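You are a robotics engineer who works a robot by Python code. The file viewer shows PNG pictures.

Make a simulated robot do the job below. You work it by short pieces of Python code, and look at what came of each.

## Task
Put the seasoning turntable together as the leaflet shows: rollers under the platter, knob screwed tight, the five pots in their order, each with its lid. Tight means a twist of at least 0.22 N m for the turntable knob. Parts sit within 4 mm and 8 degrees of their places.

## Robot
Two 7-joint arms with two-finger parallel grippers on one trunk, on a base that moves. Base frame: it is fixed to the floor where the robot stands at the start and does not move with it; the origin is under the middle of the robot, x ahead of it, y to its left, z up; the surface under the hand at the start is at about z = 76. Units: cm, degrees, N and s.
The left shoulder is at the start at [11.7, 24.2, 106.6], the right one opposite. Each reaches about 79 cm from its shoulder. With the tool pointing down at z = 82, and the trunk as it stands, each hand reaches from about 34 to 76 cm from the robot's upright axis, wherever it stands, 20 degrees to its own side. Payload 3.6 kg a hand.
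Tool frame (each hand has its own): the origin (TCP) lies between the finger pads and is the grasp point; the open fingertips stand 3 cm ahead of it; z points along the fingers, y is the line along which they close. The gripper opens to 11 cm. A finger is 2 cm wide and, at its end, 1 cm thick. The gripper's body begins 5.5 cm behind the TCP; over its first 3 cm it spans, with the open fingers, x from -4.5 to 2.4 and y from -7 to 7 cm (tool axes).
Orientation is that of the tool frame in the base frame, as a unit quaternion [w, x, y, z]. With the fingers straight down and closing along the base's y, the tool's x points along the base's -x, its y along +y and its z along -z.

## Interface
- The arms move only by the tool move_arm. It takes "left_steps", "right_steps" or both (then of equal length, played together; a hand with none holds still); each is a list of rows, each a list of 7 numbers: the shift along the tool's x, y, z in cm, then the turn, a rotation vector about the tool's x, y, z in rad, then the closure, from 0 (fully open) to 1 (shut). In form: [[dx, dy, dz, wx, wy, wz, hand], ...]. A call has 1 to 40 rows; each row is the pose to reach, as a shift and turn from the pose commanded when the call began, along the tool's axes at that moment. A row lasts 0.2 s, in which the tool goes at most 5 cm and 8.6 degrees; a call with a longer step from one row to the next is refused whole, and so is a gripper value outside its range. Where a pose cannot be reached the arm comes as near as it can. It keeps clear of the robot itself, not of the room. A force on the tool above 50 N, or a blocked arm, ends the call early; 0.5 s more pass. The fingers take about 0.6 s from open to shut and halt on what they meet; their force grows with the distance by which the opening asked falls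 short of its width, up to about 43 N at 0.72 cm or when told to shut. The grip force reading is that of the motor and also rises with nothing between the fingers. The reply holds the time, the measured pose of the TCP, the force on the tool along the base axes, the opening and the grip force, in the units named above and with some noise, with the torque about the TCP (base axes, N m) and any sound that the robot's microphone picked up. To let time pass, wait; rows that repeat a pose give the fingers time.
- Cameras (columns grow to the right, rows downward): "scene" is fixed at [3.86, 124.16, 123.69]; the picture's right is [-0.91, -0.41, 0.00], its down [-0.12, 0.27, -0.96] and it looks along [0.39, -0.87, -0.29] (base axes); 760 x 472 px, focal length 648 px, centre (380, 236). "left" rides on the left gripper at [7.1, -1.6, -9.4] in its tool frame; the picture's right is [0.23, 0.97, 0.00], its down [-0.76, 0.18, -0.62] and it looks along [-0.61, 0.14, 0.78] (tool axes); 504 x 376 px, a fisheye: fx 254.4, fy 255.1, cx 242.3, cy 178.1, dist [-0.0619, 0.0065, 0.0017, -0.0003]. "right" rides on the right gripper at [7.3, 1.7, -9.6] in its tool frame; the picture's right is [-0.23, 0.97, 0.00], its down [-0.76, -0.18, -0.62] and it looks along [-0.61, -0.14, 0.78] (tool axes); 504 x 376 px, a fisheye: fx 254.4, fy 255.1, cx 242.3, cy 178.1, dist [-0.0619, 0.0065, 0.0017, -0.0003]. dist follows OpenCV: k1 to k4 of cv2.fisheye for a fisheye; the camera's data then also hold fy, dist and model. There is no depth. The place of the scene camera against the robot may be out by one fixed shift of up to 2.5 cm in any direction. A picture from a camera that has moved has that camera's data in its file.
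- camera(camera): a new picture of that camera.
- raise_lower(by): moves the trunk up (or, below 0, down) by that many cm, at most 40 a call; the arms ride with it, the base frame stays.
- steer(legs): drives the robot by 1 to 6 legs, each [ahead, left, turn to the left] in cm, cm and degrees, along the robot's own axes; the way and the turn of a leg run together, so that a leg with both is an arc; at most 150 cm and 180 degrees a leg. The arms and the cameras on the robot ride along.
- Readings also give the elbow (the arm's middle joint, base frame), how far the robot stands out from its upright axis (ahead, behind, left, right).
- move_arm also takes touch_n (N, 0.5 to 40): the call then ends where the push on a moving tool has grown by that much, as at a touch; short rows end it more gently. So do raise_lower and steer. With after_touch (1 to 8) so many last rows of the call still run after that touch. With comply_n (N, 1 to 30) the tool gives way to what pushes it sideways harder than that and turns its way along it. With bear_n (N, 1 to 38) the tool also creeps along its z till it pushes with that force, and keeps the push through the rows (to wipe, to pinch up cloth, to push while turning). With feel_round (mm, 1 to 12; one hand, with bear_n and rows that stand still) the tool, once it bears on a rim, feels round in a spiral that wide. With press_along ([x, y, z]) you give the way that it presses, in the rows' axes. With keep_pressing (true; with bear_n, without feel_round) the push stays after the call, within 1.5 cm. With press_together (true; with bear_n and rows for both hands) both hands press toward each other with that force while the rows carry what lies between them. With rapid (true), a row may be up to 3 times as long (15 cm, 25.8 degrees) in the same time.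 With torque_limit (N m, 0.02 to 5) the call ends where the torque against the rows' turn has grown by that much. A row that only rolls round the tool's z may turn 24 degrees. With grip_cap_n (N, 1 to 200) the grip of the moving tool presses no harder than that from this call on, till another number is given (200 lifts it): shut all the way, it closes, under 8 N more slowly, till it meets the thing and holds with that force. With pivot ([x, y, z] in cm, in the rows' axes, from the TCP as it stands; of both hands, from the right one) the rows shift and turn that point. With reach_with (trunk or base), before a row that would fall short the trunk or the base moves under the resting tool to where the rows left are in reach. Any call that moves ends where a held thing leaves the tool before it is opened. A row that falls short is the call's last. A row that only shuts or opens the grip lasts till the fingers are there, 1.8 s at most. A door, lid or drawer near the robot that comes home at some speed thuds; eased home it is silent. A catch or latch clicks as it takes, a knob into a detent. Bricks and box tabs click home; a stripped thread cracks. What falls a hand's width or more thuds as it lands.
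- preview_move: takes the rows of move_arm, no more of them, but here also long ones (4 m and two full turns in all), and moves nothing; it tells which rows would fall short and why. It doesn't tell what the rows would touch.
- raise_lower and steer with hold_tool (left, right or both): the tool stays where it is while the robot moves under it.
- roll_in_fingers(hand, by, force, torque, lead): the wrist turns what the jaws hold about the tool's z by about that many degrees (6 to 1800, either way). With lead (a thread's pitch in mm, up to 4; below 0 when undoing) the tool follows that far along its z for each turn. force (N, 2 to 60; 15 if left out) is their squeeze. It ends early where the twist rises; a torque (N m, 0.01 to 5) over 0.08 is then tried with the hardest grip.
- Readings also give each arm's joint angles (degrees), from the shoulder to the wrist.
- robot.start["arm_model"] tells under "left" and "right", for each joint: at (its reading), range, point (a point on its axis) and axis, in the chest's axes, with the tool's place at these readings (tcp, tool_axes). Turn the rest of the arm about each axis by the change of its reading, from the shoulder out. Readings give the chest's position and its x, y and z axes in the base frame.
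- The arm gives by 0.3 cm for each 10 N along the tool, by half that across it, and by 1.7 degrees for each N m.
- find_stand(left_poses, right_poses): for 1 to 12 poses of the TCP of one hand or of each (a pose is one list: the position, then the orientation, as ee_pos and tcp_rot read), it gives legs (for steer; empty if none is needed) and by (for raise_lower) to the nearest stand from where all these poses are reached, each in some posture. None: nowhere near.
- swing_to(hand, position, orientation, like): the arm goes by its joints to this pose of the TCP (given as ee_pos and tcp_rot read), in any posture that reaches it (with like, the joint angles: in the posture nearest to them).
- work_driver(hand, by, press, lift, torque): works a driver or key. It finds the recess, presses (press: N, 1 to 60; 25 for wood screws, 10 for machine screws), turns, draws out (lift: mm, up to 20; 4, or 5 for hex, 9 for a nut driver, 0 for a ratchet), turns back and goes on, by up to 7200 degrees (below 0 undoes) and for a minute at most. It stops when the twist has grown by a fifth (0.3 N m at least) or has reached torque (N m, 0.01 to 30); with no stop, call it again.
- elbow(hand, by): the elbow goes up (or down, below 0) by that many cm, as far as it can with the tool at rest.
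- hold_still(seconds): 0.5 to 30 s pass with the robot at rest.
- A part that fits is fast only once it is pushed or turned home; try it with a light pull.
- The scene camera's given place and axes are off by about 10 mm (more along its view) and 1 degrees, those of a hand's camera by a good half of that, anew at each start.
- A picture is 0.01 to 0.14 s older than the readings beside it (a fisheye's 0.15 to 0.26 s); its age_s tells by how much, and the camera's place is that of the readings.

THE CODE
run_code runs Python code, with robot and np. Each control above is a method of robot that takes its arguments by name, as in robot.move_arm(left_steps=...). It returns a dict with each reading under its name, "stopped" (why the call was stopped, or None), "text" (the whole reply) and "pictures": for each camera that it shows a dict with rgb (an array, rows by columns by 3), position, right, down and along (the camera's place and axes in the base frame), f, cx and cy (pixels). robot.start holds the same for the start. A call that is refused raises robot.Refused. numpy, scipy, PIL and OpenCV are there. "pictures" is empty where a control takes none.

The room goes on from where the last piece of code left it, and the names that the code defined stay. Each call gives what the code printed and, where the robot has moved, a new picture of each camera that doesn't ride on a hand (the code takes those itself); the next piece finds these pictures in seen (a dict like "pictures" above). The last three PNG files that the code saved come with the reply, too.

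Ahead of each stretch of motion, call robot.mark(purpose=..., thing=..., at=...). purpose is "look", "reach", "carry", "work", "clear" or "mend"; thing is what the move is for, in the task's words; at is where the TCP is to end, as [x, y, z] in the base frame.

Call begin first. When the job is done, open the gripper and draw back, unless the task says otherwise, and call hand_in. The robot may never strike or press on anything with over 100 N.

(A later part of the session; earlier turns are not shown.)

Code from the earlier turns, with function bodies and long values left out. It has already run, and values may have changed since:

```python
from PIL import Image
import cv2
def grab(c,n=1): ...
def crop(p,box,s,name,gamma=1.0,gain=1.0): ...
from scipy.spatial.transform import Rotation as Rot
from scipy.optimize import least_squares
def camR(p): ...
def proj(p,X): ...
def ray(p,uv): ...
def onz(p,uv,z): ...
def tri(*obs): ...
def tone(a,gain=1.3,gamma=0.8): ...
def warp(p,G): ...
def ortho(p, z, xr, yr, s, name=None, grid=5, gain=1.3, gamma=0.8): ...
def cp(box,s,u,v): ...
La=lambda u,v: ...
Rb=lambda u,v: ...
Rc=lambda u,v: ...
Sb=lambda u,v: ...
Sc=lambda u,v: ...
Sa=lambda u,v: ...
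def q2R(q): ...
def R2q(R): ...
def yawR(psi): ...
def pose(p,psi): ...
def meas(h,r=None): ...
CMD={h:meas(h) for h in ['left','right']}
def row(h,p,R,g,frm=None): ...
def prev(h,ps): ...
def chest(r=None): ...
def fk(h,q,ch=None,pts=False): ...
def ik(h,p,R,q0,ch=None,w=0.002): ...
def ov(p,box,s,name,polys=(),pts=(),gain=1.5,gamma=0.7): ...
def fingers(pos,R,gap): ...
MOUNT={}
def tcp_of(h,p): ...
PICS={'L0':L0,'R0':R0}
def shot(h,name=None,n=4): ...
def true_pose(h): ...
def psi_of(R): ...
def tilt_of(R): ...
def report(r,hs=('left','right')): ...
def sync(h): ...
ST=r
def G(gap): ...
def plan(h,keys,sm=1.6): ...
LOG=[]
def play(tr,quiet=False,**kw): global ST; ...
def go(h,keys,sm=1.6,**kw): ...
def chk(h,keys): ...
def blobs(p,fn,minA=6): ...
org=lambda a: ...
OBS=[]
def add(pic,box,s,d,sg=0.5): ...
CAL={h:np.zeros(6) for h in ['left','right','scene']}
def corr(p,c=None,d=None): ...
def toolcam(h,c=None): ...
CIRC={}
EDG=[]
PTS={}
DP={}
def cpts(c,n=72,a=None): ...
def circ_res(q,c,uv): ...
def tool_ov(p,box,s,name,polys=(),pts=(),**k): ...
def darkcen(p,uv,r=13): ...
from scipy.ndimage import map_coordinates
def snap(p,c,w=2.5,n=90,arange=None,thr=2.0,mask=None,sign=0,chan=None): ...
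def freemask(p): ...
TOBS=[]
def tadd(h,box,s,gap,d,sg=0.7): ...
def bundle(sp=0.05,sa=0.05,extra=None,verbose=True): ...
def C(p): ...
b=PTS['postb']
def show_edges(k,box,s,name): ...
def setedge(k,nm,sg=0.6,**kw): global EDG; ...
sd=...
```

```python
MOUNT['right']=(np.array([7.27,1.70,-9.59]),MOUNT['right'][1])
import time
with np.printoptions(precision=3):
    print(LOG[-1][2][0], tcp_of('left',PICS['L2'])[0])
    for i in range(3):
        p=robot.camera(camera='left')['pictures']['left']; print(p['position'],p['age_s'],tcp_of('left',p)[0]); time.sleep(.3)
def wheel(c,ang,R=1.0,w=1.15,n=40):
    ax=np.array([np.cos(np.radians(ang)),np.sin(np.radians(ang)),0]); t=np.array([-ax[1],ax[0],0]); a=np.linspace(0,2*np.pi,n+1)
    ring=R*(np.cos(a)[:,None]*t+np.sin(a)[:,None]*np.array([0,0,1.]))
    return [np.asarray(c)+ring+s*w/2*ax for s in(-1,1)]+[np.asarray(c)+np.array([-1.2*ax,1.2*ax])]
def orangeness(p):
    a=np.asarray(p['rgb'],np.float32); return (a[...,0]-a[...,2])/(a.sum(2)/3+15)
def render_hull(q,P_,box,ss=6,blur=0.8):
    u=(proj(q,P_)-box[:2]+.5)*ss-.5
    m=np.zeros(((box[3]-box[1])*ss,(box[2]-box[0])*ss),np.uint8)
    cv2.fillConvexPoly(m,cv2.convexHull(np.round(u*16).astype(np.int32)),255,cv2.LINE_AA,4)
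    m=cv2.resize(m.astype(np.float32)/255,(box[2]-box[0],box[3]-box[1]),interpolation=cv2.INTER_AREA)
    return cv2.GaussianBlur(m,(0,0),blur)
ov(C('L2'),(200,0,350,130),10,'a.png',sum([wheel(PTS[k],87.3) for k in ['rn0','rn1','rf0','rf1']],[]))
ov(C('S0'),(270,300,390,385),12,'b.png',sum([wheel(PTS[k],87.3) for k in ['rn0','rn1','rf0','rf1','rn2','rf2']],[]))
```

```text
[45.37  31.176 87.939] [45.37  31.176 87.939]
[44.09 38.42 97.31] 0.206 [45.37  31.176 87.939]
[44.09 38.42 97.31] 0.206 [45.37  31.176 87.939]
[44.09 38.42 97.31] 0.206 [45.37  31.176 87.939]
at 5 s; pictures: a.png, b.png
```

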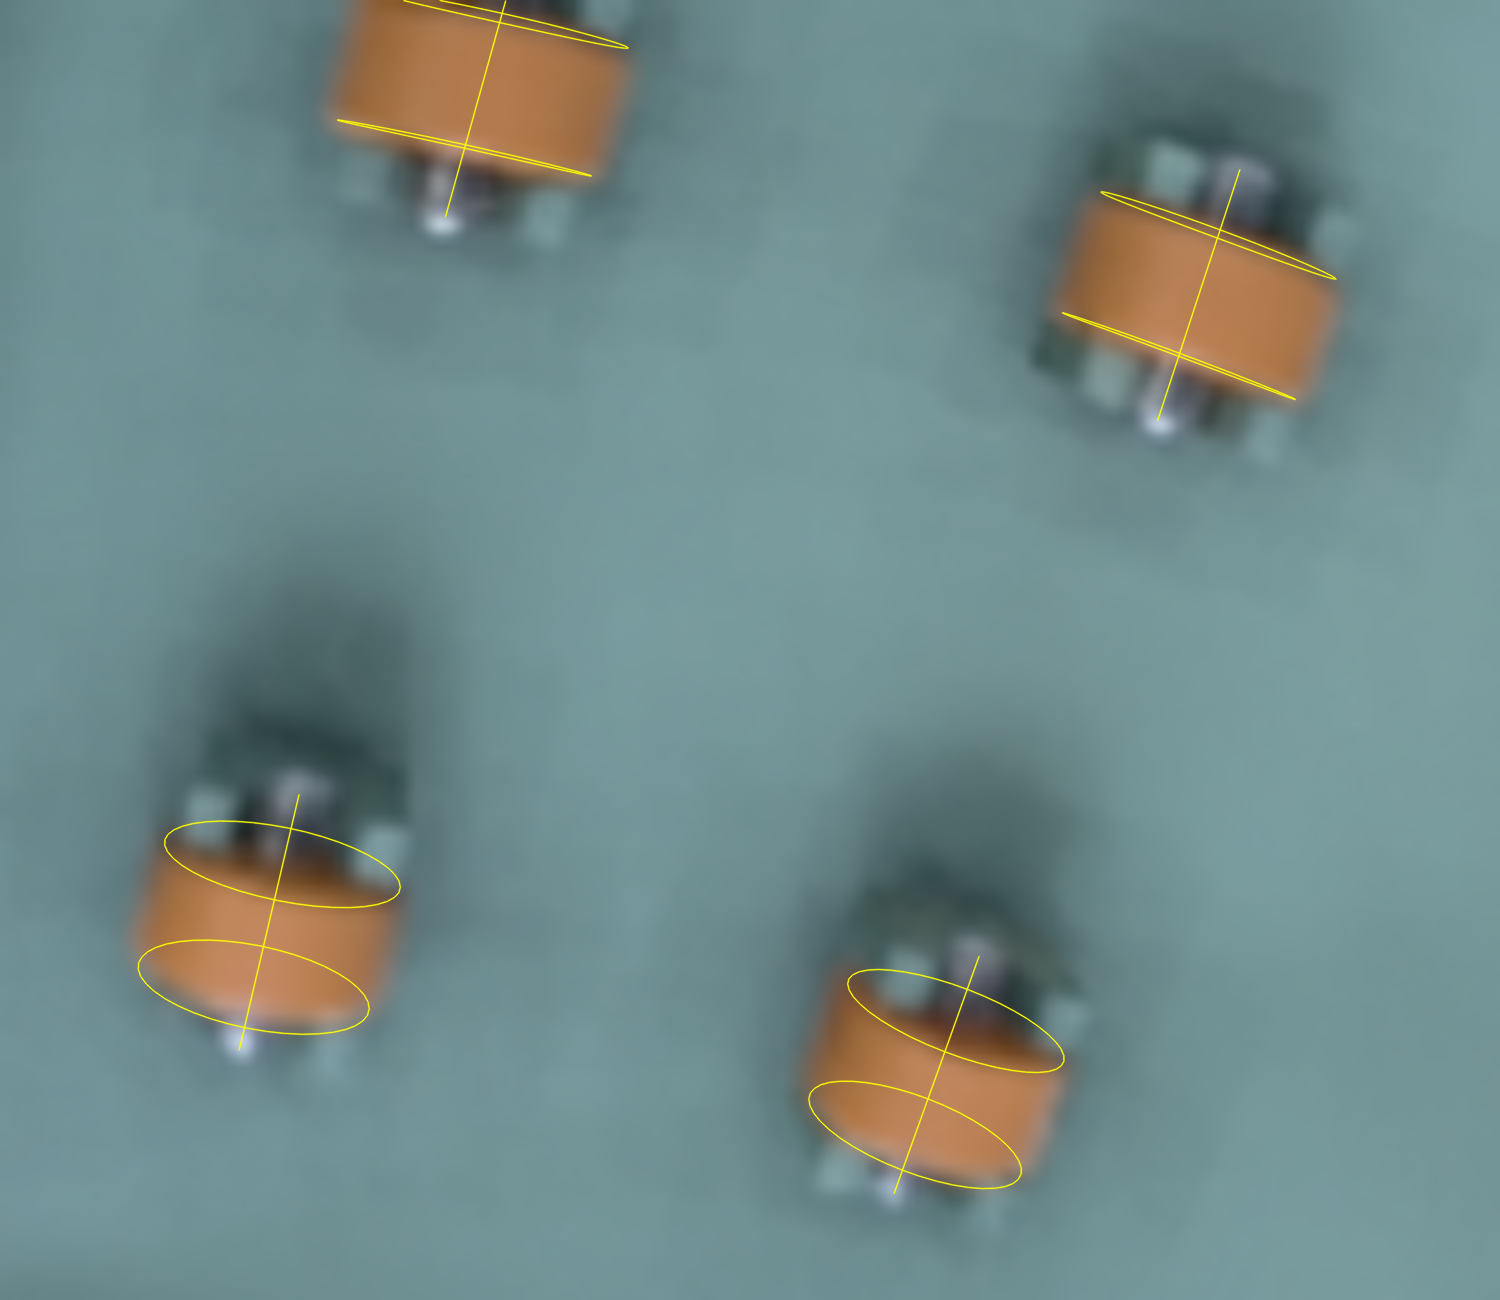

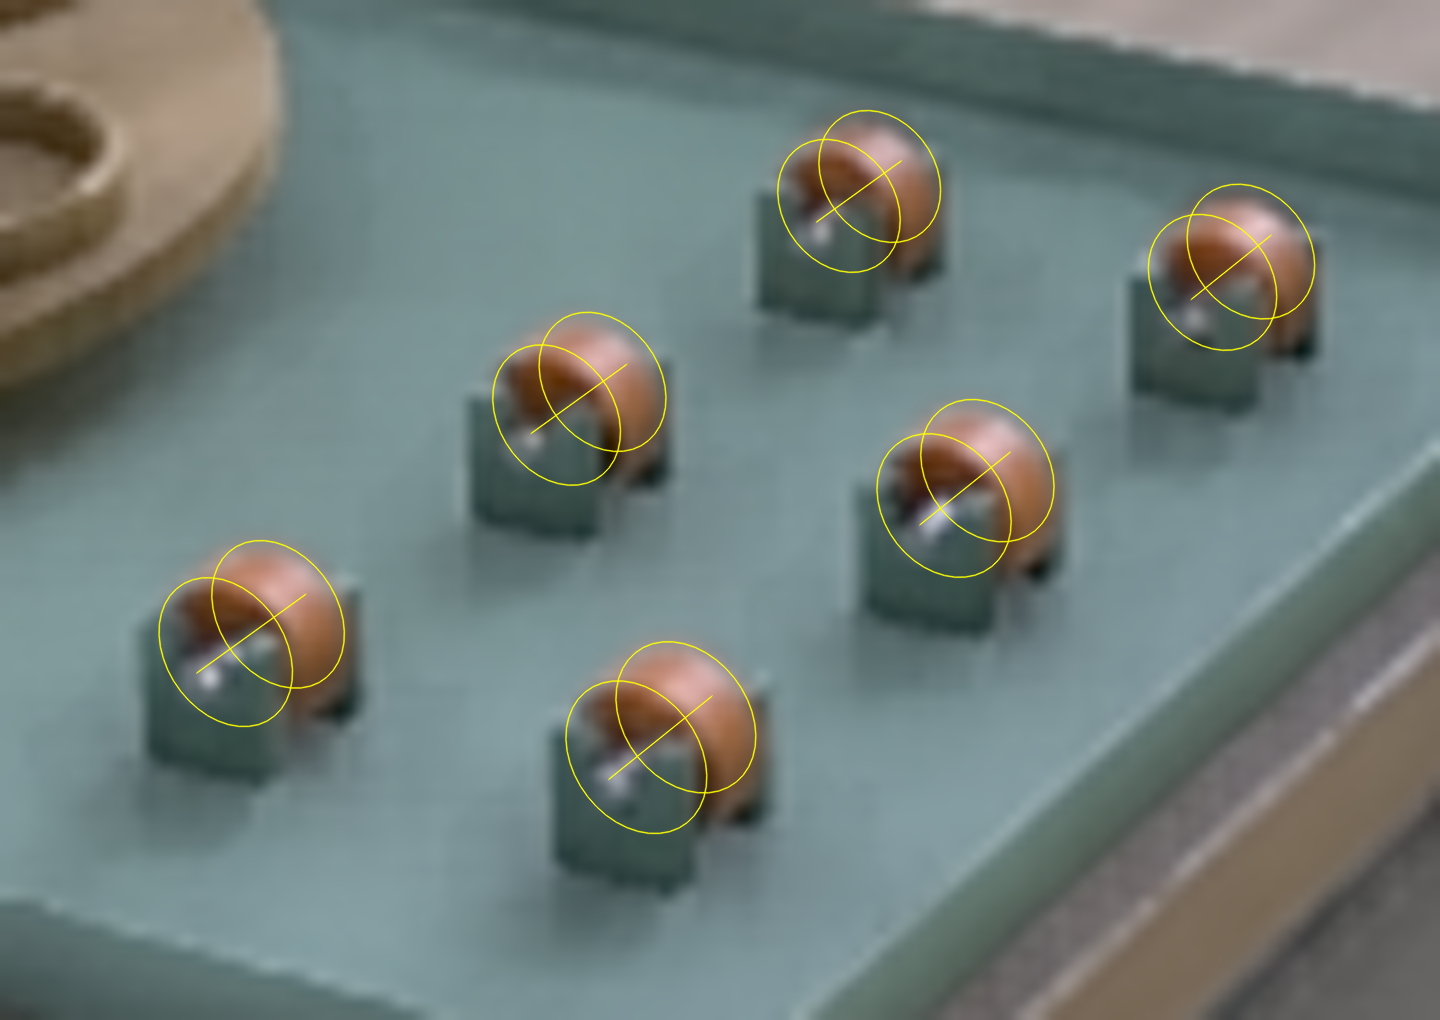

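```python
def est_pose(h,p=None,verbose=False):
    a,Ra=tcp_of(h,p) if p is not None else true_pose(h)
    b,Rb_=meas(h); c,Rc_=fk(h,ST[h+'_joint angles'])
    if verbose: print(' cam',a,tilt_of(Ra),'%.2f'%psi_of(Ra),' ee',b,tilt_of(Rb_),'%.2f'%psi_of(Rb_),' fk',c,tilt_of(Rc_),'%.2f'%psi_of(Rc_))
    return (a+b+.6*c)/2.6, Rot.concatenate([Ra,Rb_,Rc_]).mean(weights=[1,1,.6])
def sync(h): CMD[h]=est_pose(h)
def shot(h,name=None,n=4):
    p=grab(h,n); p['h']=h; p['gap']=ST[h+'_finger_gap']; p.pop('r',None)
    a,R=est_pose(h,p); t,Rm=MOUNT[h]; p['raw']=(p['position'],camR(p)); p['tcp']=(a,R)
    p['position']=a+R.apply(t); p['right'],p['down'],p['along']=(R*Rm).as_matrix().T
    if name: PICS[name]=p
    return p
def report(r,hs=('left','right')):
    print('t',r['time_s'],'stopped:',r['stopped'])
    for h in hs:
        a,R=est_pose(h,verbose=True)
        print(h,'pos',a,'psi %.1f'%psi_of(R),'tilt',tilt_of(R),'err',a-CMD[h][0],'F',r[h+'_contact_force'],'M',r[h+'_moment'],'gap',r[h+'_finger_gap'],'gF',r[h+'_grip_force'],'q',r[h+'_joint angles'])
    known=set(robot.start.keys())
    ex={k:v for k,v in r.items() if k not in known and 'allow a turn' not in k}
    if ex: print(ex)
est_pose('left',verbose=True); est_pose('right',verbose=True)
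print(est_pose('left')[0]-CMD['left'][0])
sync('left'); sync('right')
robot.mark(purpose='reach',thing='roller 1',at=[44.43,32.22,80.1])
r=go('left',[dict(p=(44.43,32.22,83.5),psi=-92.6,gap=4.0,v=12),dict(p=(44.43,32.22,80.1),v=7)])
L3=shot('left','L3',6)
ov(C('L3'),(150,60,350,220),7,'a.png',sum([wheel(PTS[k]*[1,1,0]+[0,0,77.6],87.4,R=1.1) for k in ['rn0','rf0','rn1','rf1']],[])+fingers(*L3['tcp'],L3['gap']))
```

```text
cam [45.37 31.18 87.94] [-0.21 -0.3 ] -92.56  ee [45.35 31.14 87.8 ] [-0.33 -0.15] -92.59  fk [45.23 31.15 87.85] [-0.21 -0.17] -92.62
 cam [ 41.52 -21.63 101.55] [-0.15  0.05] 0.12  ee [ 41.53 -21.6  101.57] [-0.23  0.11] -0.00  fk [ 41.39 -21.64 101.62] [-0.16  0.03] 0.00
[ 0.03  0.16 -0.13]
t 7.1 stopped: None
 cam [44.47 32.26 80.08] [ 0.34 -0.  ] -92.73  ee [44.46 32.42 80.05] [0.17 0.16] -92.68  fk [44.33 32.31 80.02] [0.29 0.19] -92.73
left pos [44.43 32.33 80.06] psi -92.7 tilt [0.26 0.1 ] err [ 0.    0.11 -0.04] F [-0.3, -0.1, -0.6] M [0.0, 0.01, 0.01] gap 4.06 gF 0.2 q [104.9, 75.7, -87.1, 129.1, 121.9, -108.2, -4.7]
at 7 s; pictures: scene, a.png
```

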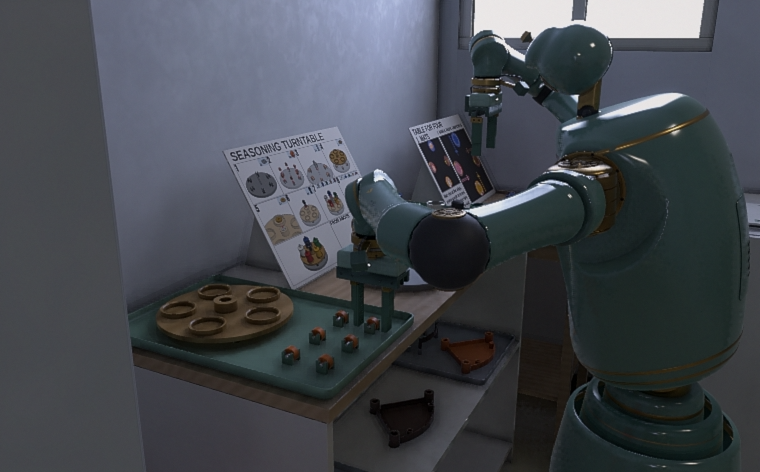

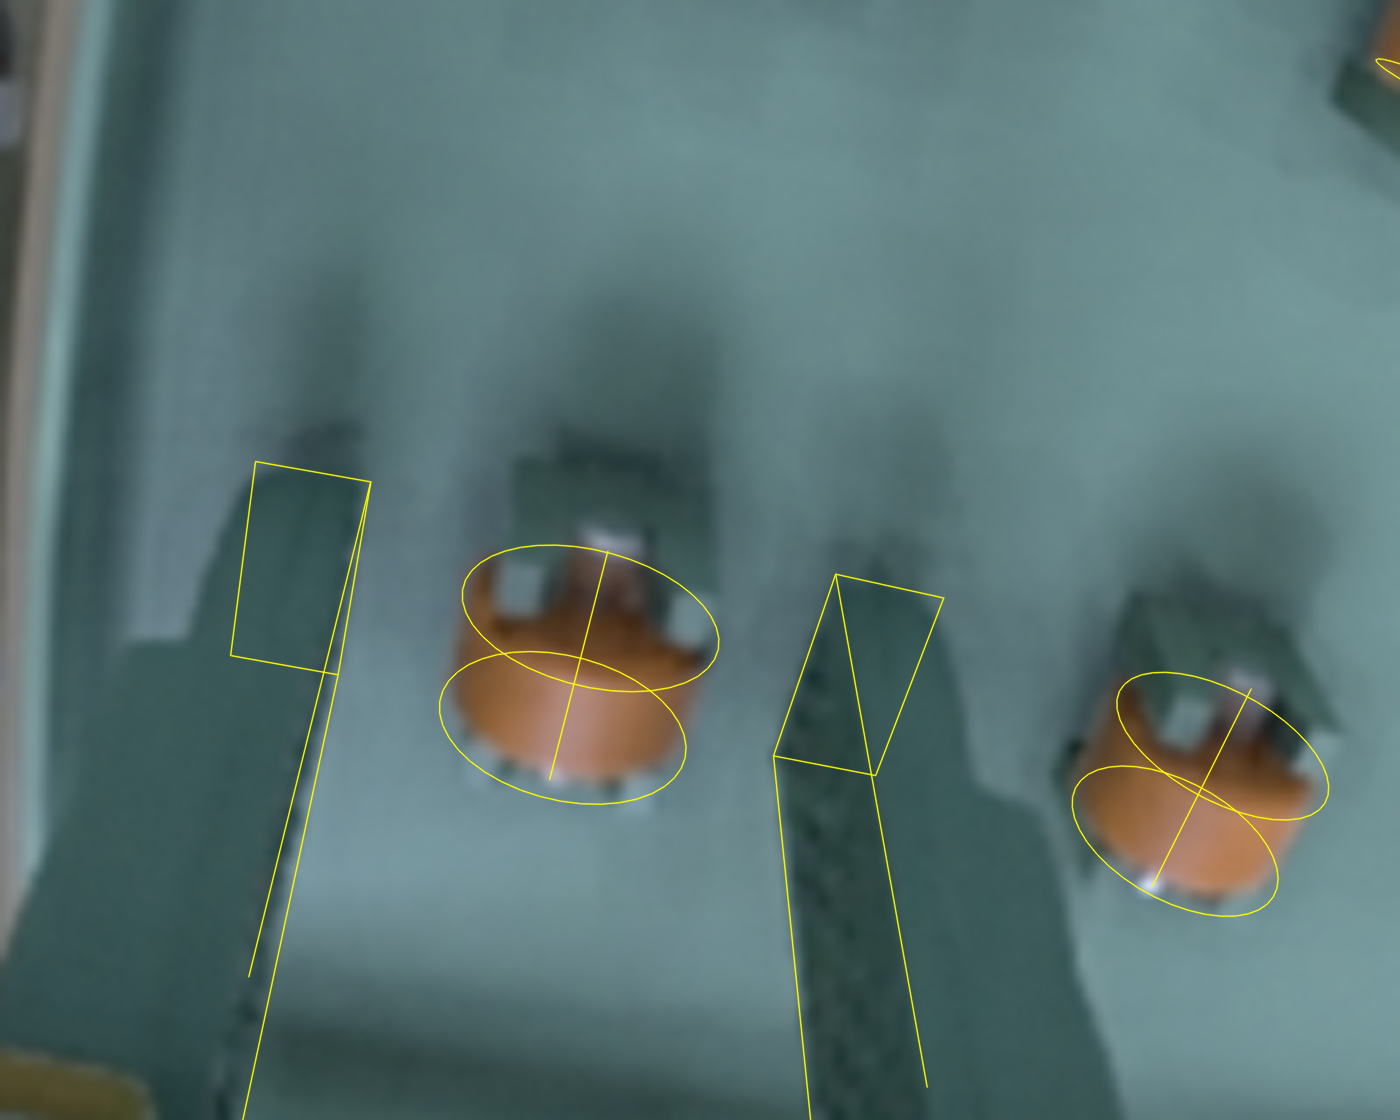

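```python
def cheek_polys(c,ang,off,th=0.4,W=1.7,H=2.1,Wn=1.0,hn=1.3,ws=0.55,hs=1.7):
    # convex pieces of a notched cheek; c = bracket centre on its floor
    ax=np.array([np.cos(np.radians(ang)),np.sin(np.radians(ang)),0]); t=np.array([-ax[1],ax[0],0]); z=np.array([0,0,1.])
    prof=[[(-W/2,0),(W/2,0),(W/2,hn),(-W/2,hn)]]
    for s in(-1,1): prof.append([(s*W/2,hn),(s*ws/2,hn),(s*ws/2,hs),(s*Wn/2,H),(s*W/2,H)])
    return [np.array([np.asarray(c)+(off+e*th/2)*ax+a*t+b*z for a,b in pr for e in(-1,1)]) for pr in prof]
def cheek_wire(c,ang,off,th=0.4,W=1.7,H=2.1,Wn=1.0,hn=1.3,ws=0.55,hs=1.7):
    ax=np.array([np.cos(np.radians(ang)),np.sin(np.radians(ang)),0]); t=np.array([-ax[1],ax[0],0]); z=np.array([0,0,1.])
    pr=[(-W/2,0),(W/2,0),(W/2,H),(Wn/2,H),(ws/2,hs),(ws/2,hn),(-ws/2,hn),(-ws/2,hs),(-Wn/2,H),(-W/2,H),(-W/2,0)]
    return [np.array([np.asarray(c)+(off+e*th/2)*ax+a*t+b*z for a,b in pr]) for e in(-1,1)]
def render(q,polys,box,ss=8,blur=0.8):
    m=np.zeros(((box[3]-box[1])*ss,(box[2]-box[0])*ss),np.uint8)
    for P_ in polys:
        val=255
        if isinstance(P_,tuple): P_,val=P_
        u=(proj(q,P_)-box[:2]+.5)*ss-.5
        cv2.fillConvexPoly(m,cv2.convexHull(np.round(u*64).astype(np.int32)),val,cv2.LINE_8,6)
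    m=cv2.resize(m.astype(np.float32)/255,(box[2]-box[0],box[3]-box[1]),interpolation=cv2.INTER_AREA)
    return cv2.GaussianBlur(m,(0,0),blur)
BC=np.array([50.81,2.42,77.33]); BY=87.3; BR_=8.3
def brk(i,BC_=None,by=None,r=None):
    BC_=BC if BC_ is None else BC_; by=BY if by is None else by; r=BR_ if r is None else r
    a=by+60*i; return BC_+r*np.array([np.cos(np.radians(a)),np.sin(np.radians(a)),0]),a
CH=dict()
def brk_wires(**k): return [w for i in range(6) for o in(-OFF,OFF) for w in cheek_wire(*brk(i),o,**CH)]
OFF=0.9
ov(C('L1'),(75,0,225,150),8,'a.png',brk_wires())
ov(C('R1'),(335,35,455,165),9,'b.png',brk_wires())
ov(C('S0'),(345,230,465,290),12,'c.png',brk_wires())
```

```text
at 7 s; pictures: a.png, b.png, c.png
```

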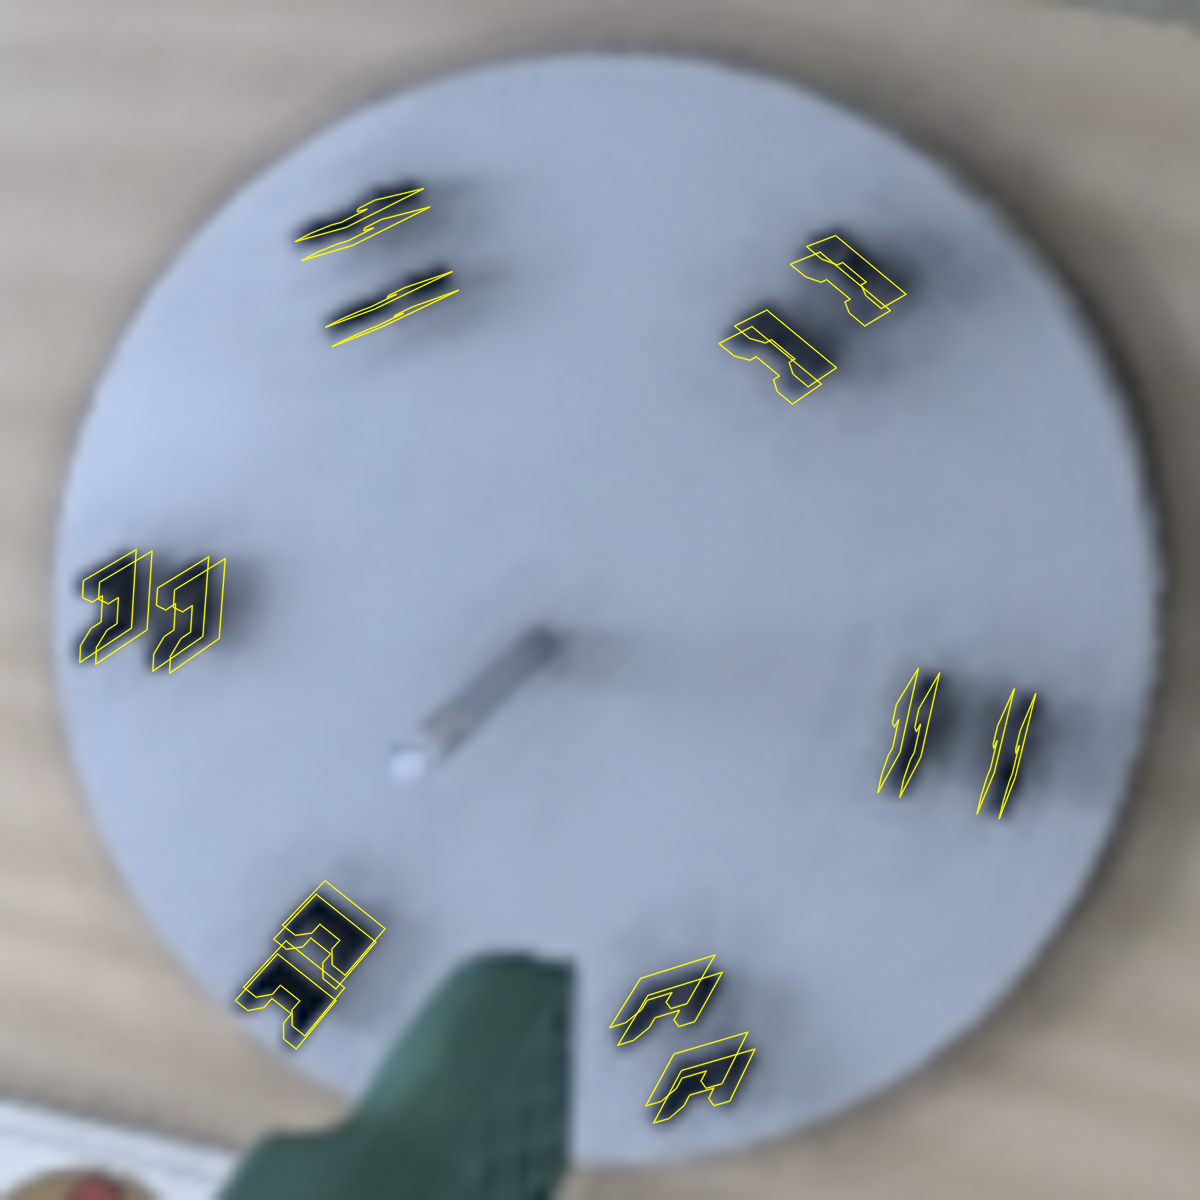

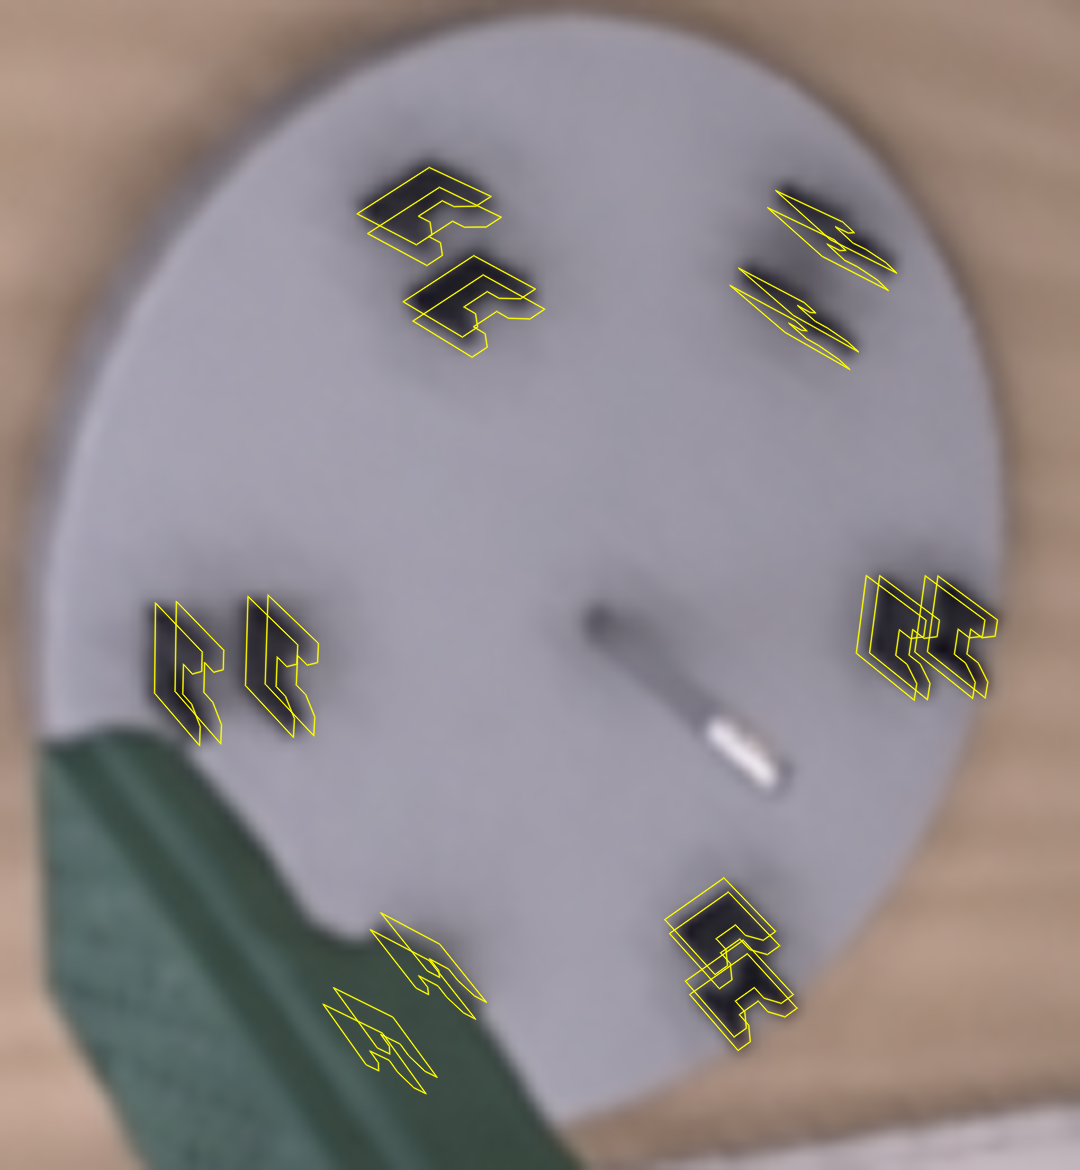

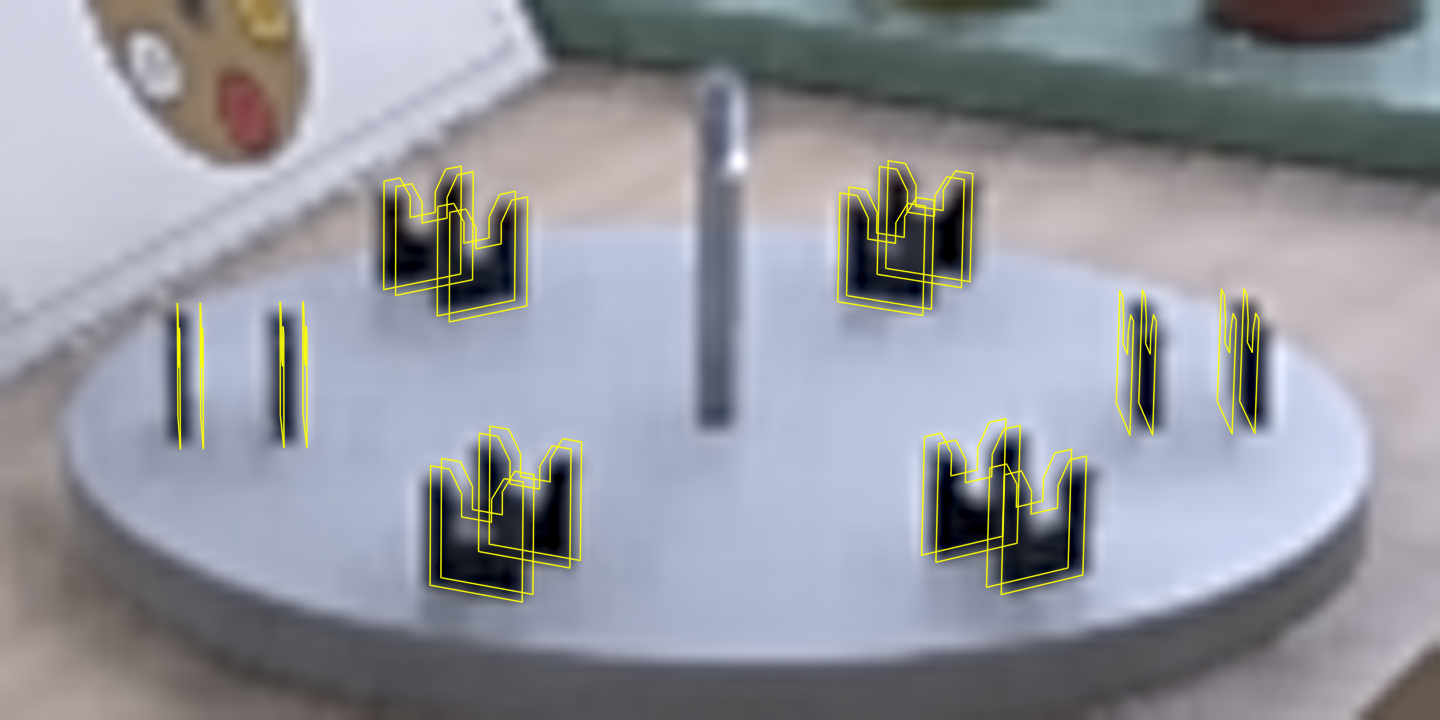

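```python
from scipy.optimize import minimize
def patch_box(q,P_,pad=4):
    u=proj(q,P_); H,W=q['rgb'].shape[:2]
    return np.array([max(0,int(u[:,0].min())-pad),max(0,int(u[:,1].min())-pad),min(W,int(u[:,0].max())+pad+1),min(H,int(u[:,1].max())+pad+1)])
def lin_res(img,m,valid=None,ao=2.5):
    H,W=m.shape; yy,xx=np.mgrid[:H,:W]
    A=np.stack([np.ones_like(m),(xx/W-.5)*(1-m),(yy/H-.5)*(1-m),m]+([cv2.GaussianBlur(m,(0,0),ao)*(1-m)] if ao else []),-1).reshape(H*W,-1); b=img.ravel()
    if valid is not None: A=A[valid.ravel()]; b=b[valid.ravel()]
    co=np.linalg.lstsq(A,b,rcond=None)[0]; return A@co-b
jobs=[]
for k,idx in {'L0':range(6),'L1':range(6),'R0':[0,1,2,3,5],'R1':[0,1,2,3],'S0':[0,1,2,5]}.items():
    q=C(k)
    for i in idx:
        box=patch_box(q,np.concatenate([w for o in(-OFF,OFF) for w in cheek_polys(*brk(i,r=8.5),o)]),3)
        jobs.append((k,q,i,box,np.asarray(q['rgb'],np.float32)[box[1]:box[3],box[0]:box[2],2]))
def f(x):
    res=[]
    for k,q,i,box,img in jobs:
        c,a=brk(i,x[:3],x[3]*10,x[4])
        m=render(q,[w for o in(-x[5],x[5]) for w in cheek_polys(c,a,o,th=x[6],W=x[7],H=x[8],Wn=x[9],hn=x[10],ws=0.6,hs=x[10]+.35)],box,ss=12,blur=0.8 if k!='S0' else 0.55)
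        res.append(lin_res(img,m))
    return np.concatenate(res)
def gn(f,x,step,it=8,fixed=()):
    x=np.array(x,float); step=np.broadcast_to(step,x.shape); free=[i for i in range(len(x)) if i not in fixed]
    for _ in range(it):
        r0=f(x); J=[]
        for i in free:
            d=np.zeros(len(x)); d[i]=step[i]; J.append((f(x+d)-f(x-d))/(2*step[i]))
        J=np.array(J).T; dx=np.linalg.lstsq(J,-r0,rcond=None)[0]
        for s in(1,.5,.25,0):
            xn=x.copy(); xn[free]+=s*dx
            if (f(xn)**2).sum()<=(r0**2).sum(): break
        x=xn
        if np.abs(s*dx).max()<2e-3: break
    return x,np.sqrt((f(x)**2).mean())
x,e=gn(f,[50.81,2.45,77.33,8.73,8.5,.9,.35,1.7,1.85,1.0,1.0],0.04); print(x,e)
XB=x
robot.mark(purpose='reach',thing='roller 1',at=[44.43,32.22,80.1])
r=play({'left':[(CMD['left'][0],CMD['left'][1],1.0)]},grip_cap_n=12)
L4=shot('left','L4',6)
ov(C('L4'),(170,90,310,210),9,'a.png',wheel([44.44,32.25,77.6],87.4,R=1.1,w=1.0)+fingers(*L4['tcp'],L4['gap']))
```

```text
[50.79  2.48 77.37  8.72  8.47  0.88  0.43  1.58  1.88  1.17  0.83] 9.856386723157083
t 9.1 stopped: None
 cam [44.52 32.3  80.18] [0.07 0.08] -92.70  ee [44.43 32.36 80.08] [0.08 0.08] -92.51  fk [44.37 32.34 80.07] [0.14 0.19] -92.63
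left pos [44.45 32.33 80.11] psi -92.6 tilt [0.09 0.1 ] err [0.02 0.11 0.01] F [0.9, 0.3, 0.1] M [0.04, -0.04, 0.0] gap 2.17 gF 7.5 q [105.0, 75.6, -87.1, 128.9, 122.2, -108.4, -4.6]
{'left_mean force': [0.18, 0.07, 0.25], 'right_mean force': [0.19, -0.22, -0.02]}
at 9 s; pictures: scene, a.png
```

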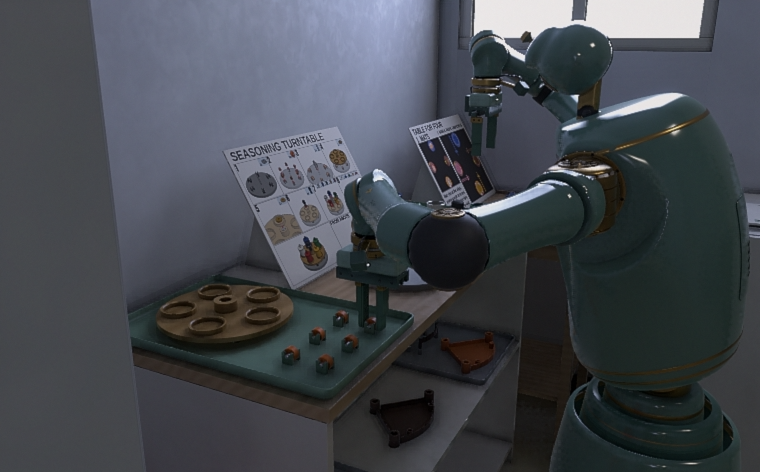

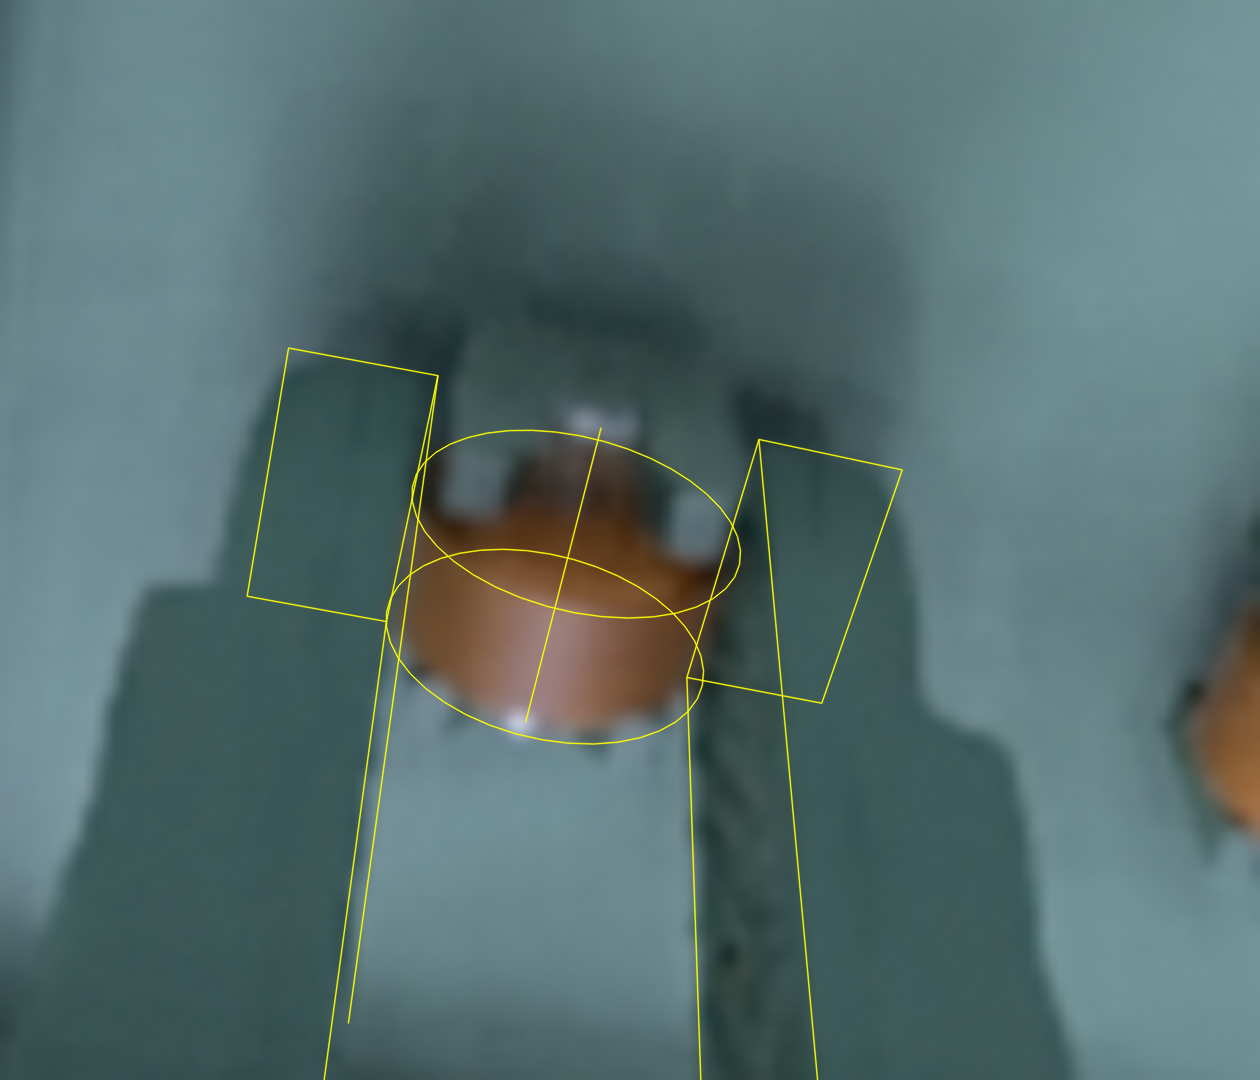

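```python
BC=np.array([50.79,2.48,77.37]); BY=87.2; BR_=8.48; OFF=0.88
CH=dict(th=0.4,W=1.6,H=1.88,Wn=1.1,hn=0.95,ws=0.6,hs=1.3)
c,a=brk(0); p0=CMD['left'][0]
k=[dict(p=p0+[0,0,3.2],v=9),dict(p=(p0[0]*.6+c[0]*.4,p0[1]*.6+c[1]*.4,86.2)),dict(p=(c[0],c[1],86.3),psi=a-180)]
robot.mark(purpose='carry',thing='roller 1',at=[c[0],c[1],81.1])
r=go('left',k)
L5=shot('left','L5',6)
ov(C('L5'),(100,30,400,250),5,'a.png',brk_wires()+wheel(L5['tcp'][0]+L5['tcp'][1].apply([0,0,2.5]),87.2,R=1.1,w=1.0))
crop(L5,(170,70,310,210),9,'b.png',0.7,1.5)
```

```text
t 11.5 stopped: None
 cam [51.08 10.8  86.27] [-0.02  0.  ] -92.62  ee [51.06 10.85 86.21] [-0.08  0.24] -92.51  fk [50.96 10.8  86.18] [0.01 0.24] -92.64
left pos [51.04 10.82 86.23] psi -92.6 tilt [-0.03  0.15] err [-0.16 -0.13 -0.07] F [0.2, 0.3, -0.1] M [0.01, -0.03, -0.03] gap 2.17 gF 7.0 q [116.5, 32.1, -88.7, 109.7, 133.9, -113.5, 22.5]
at 11 s; pictures: scene, a.png, b.png
```

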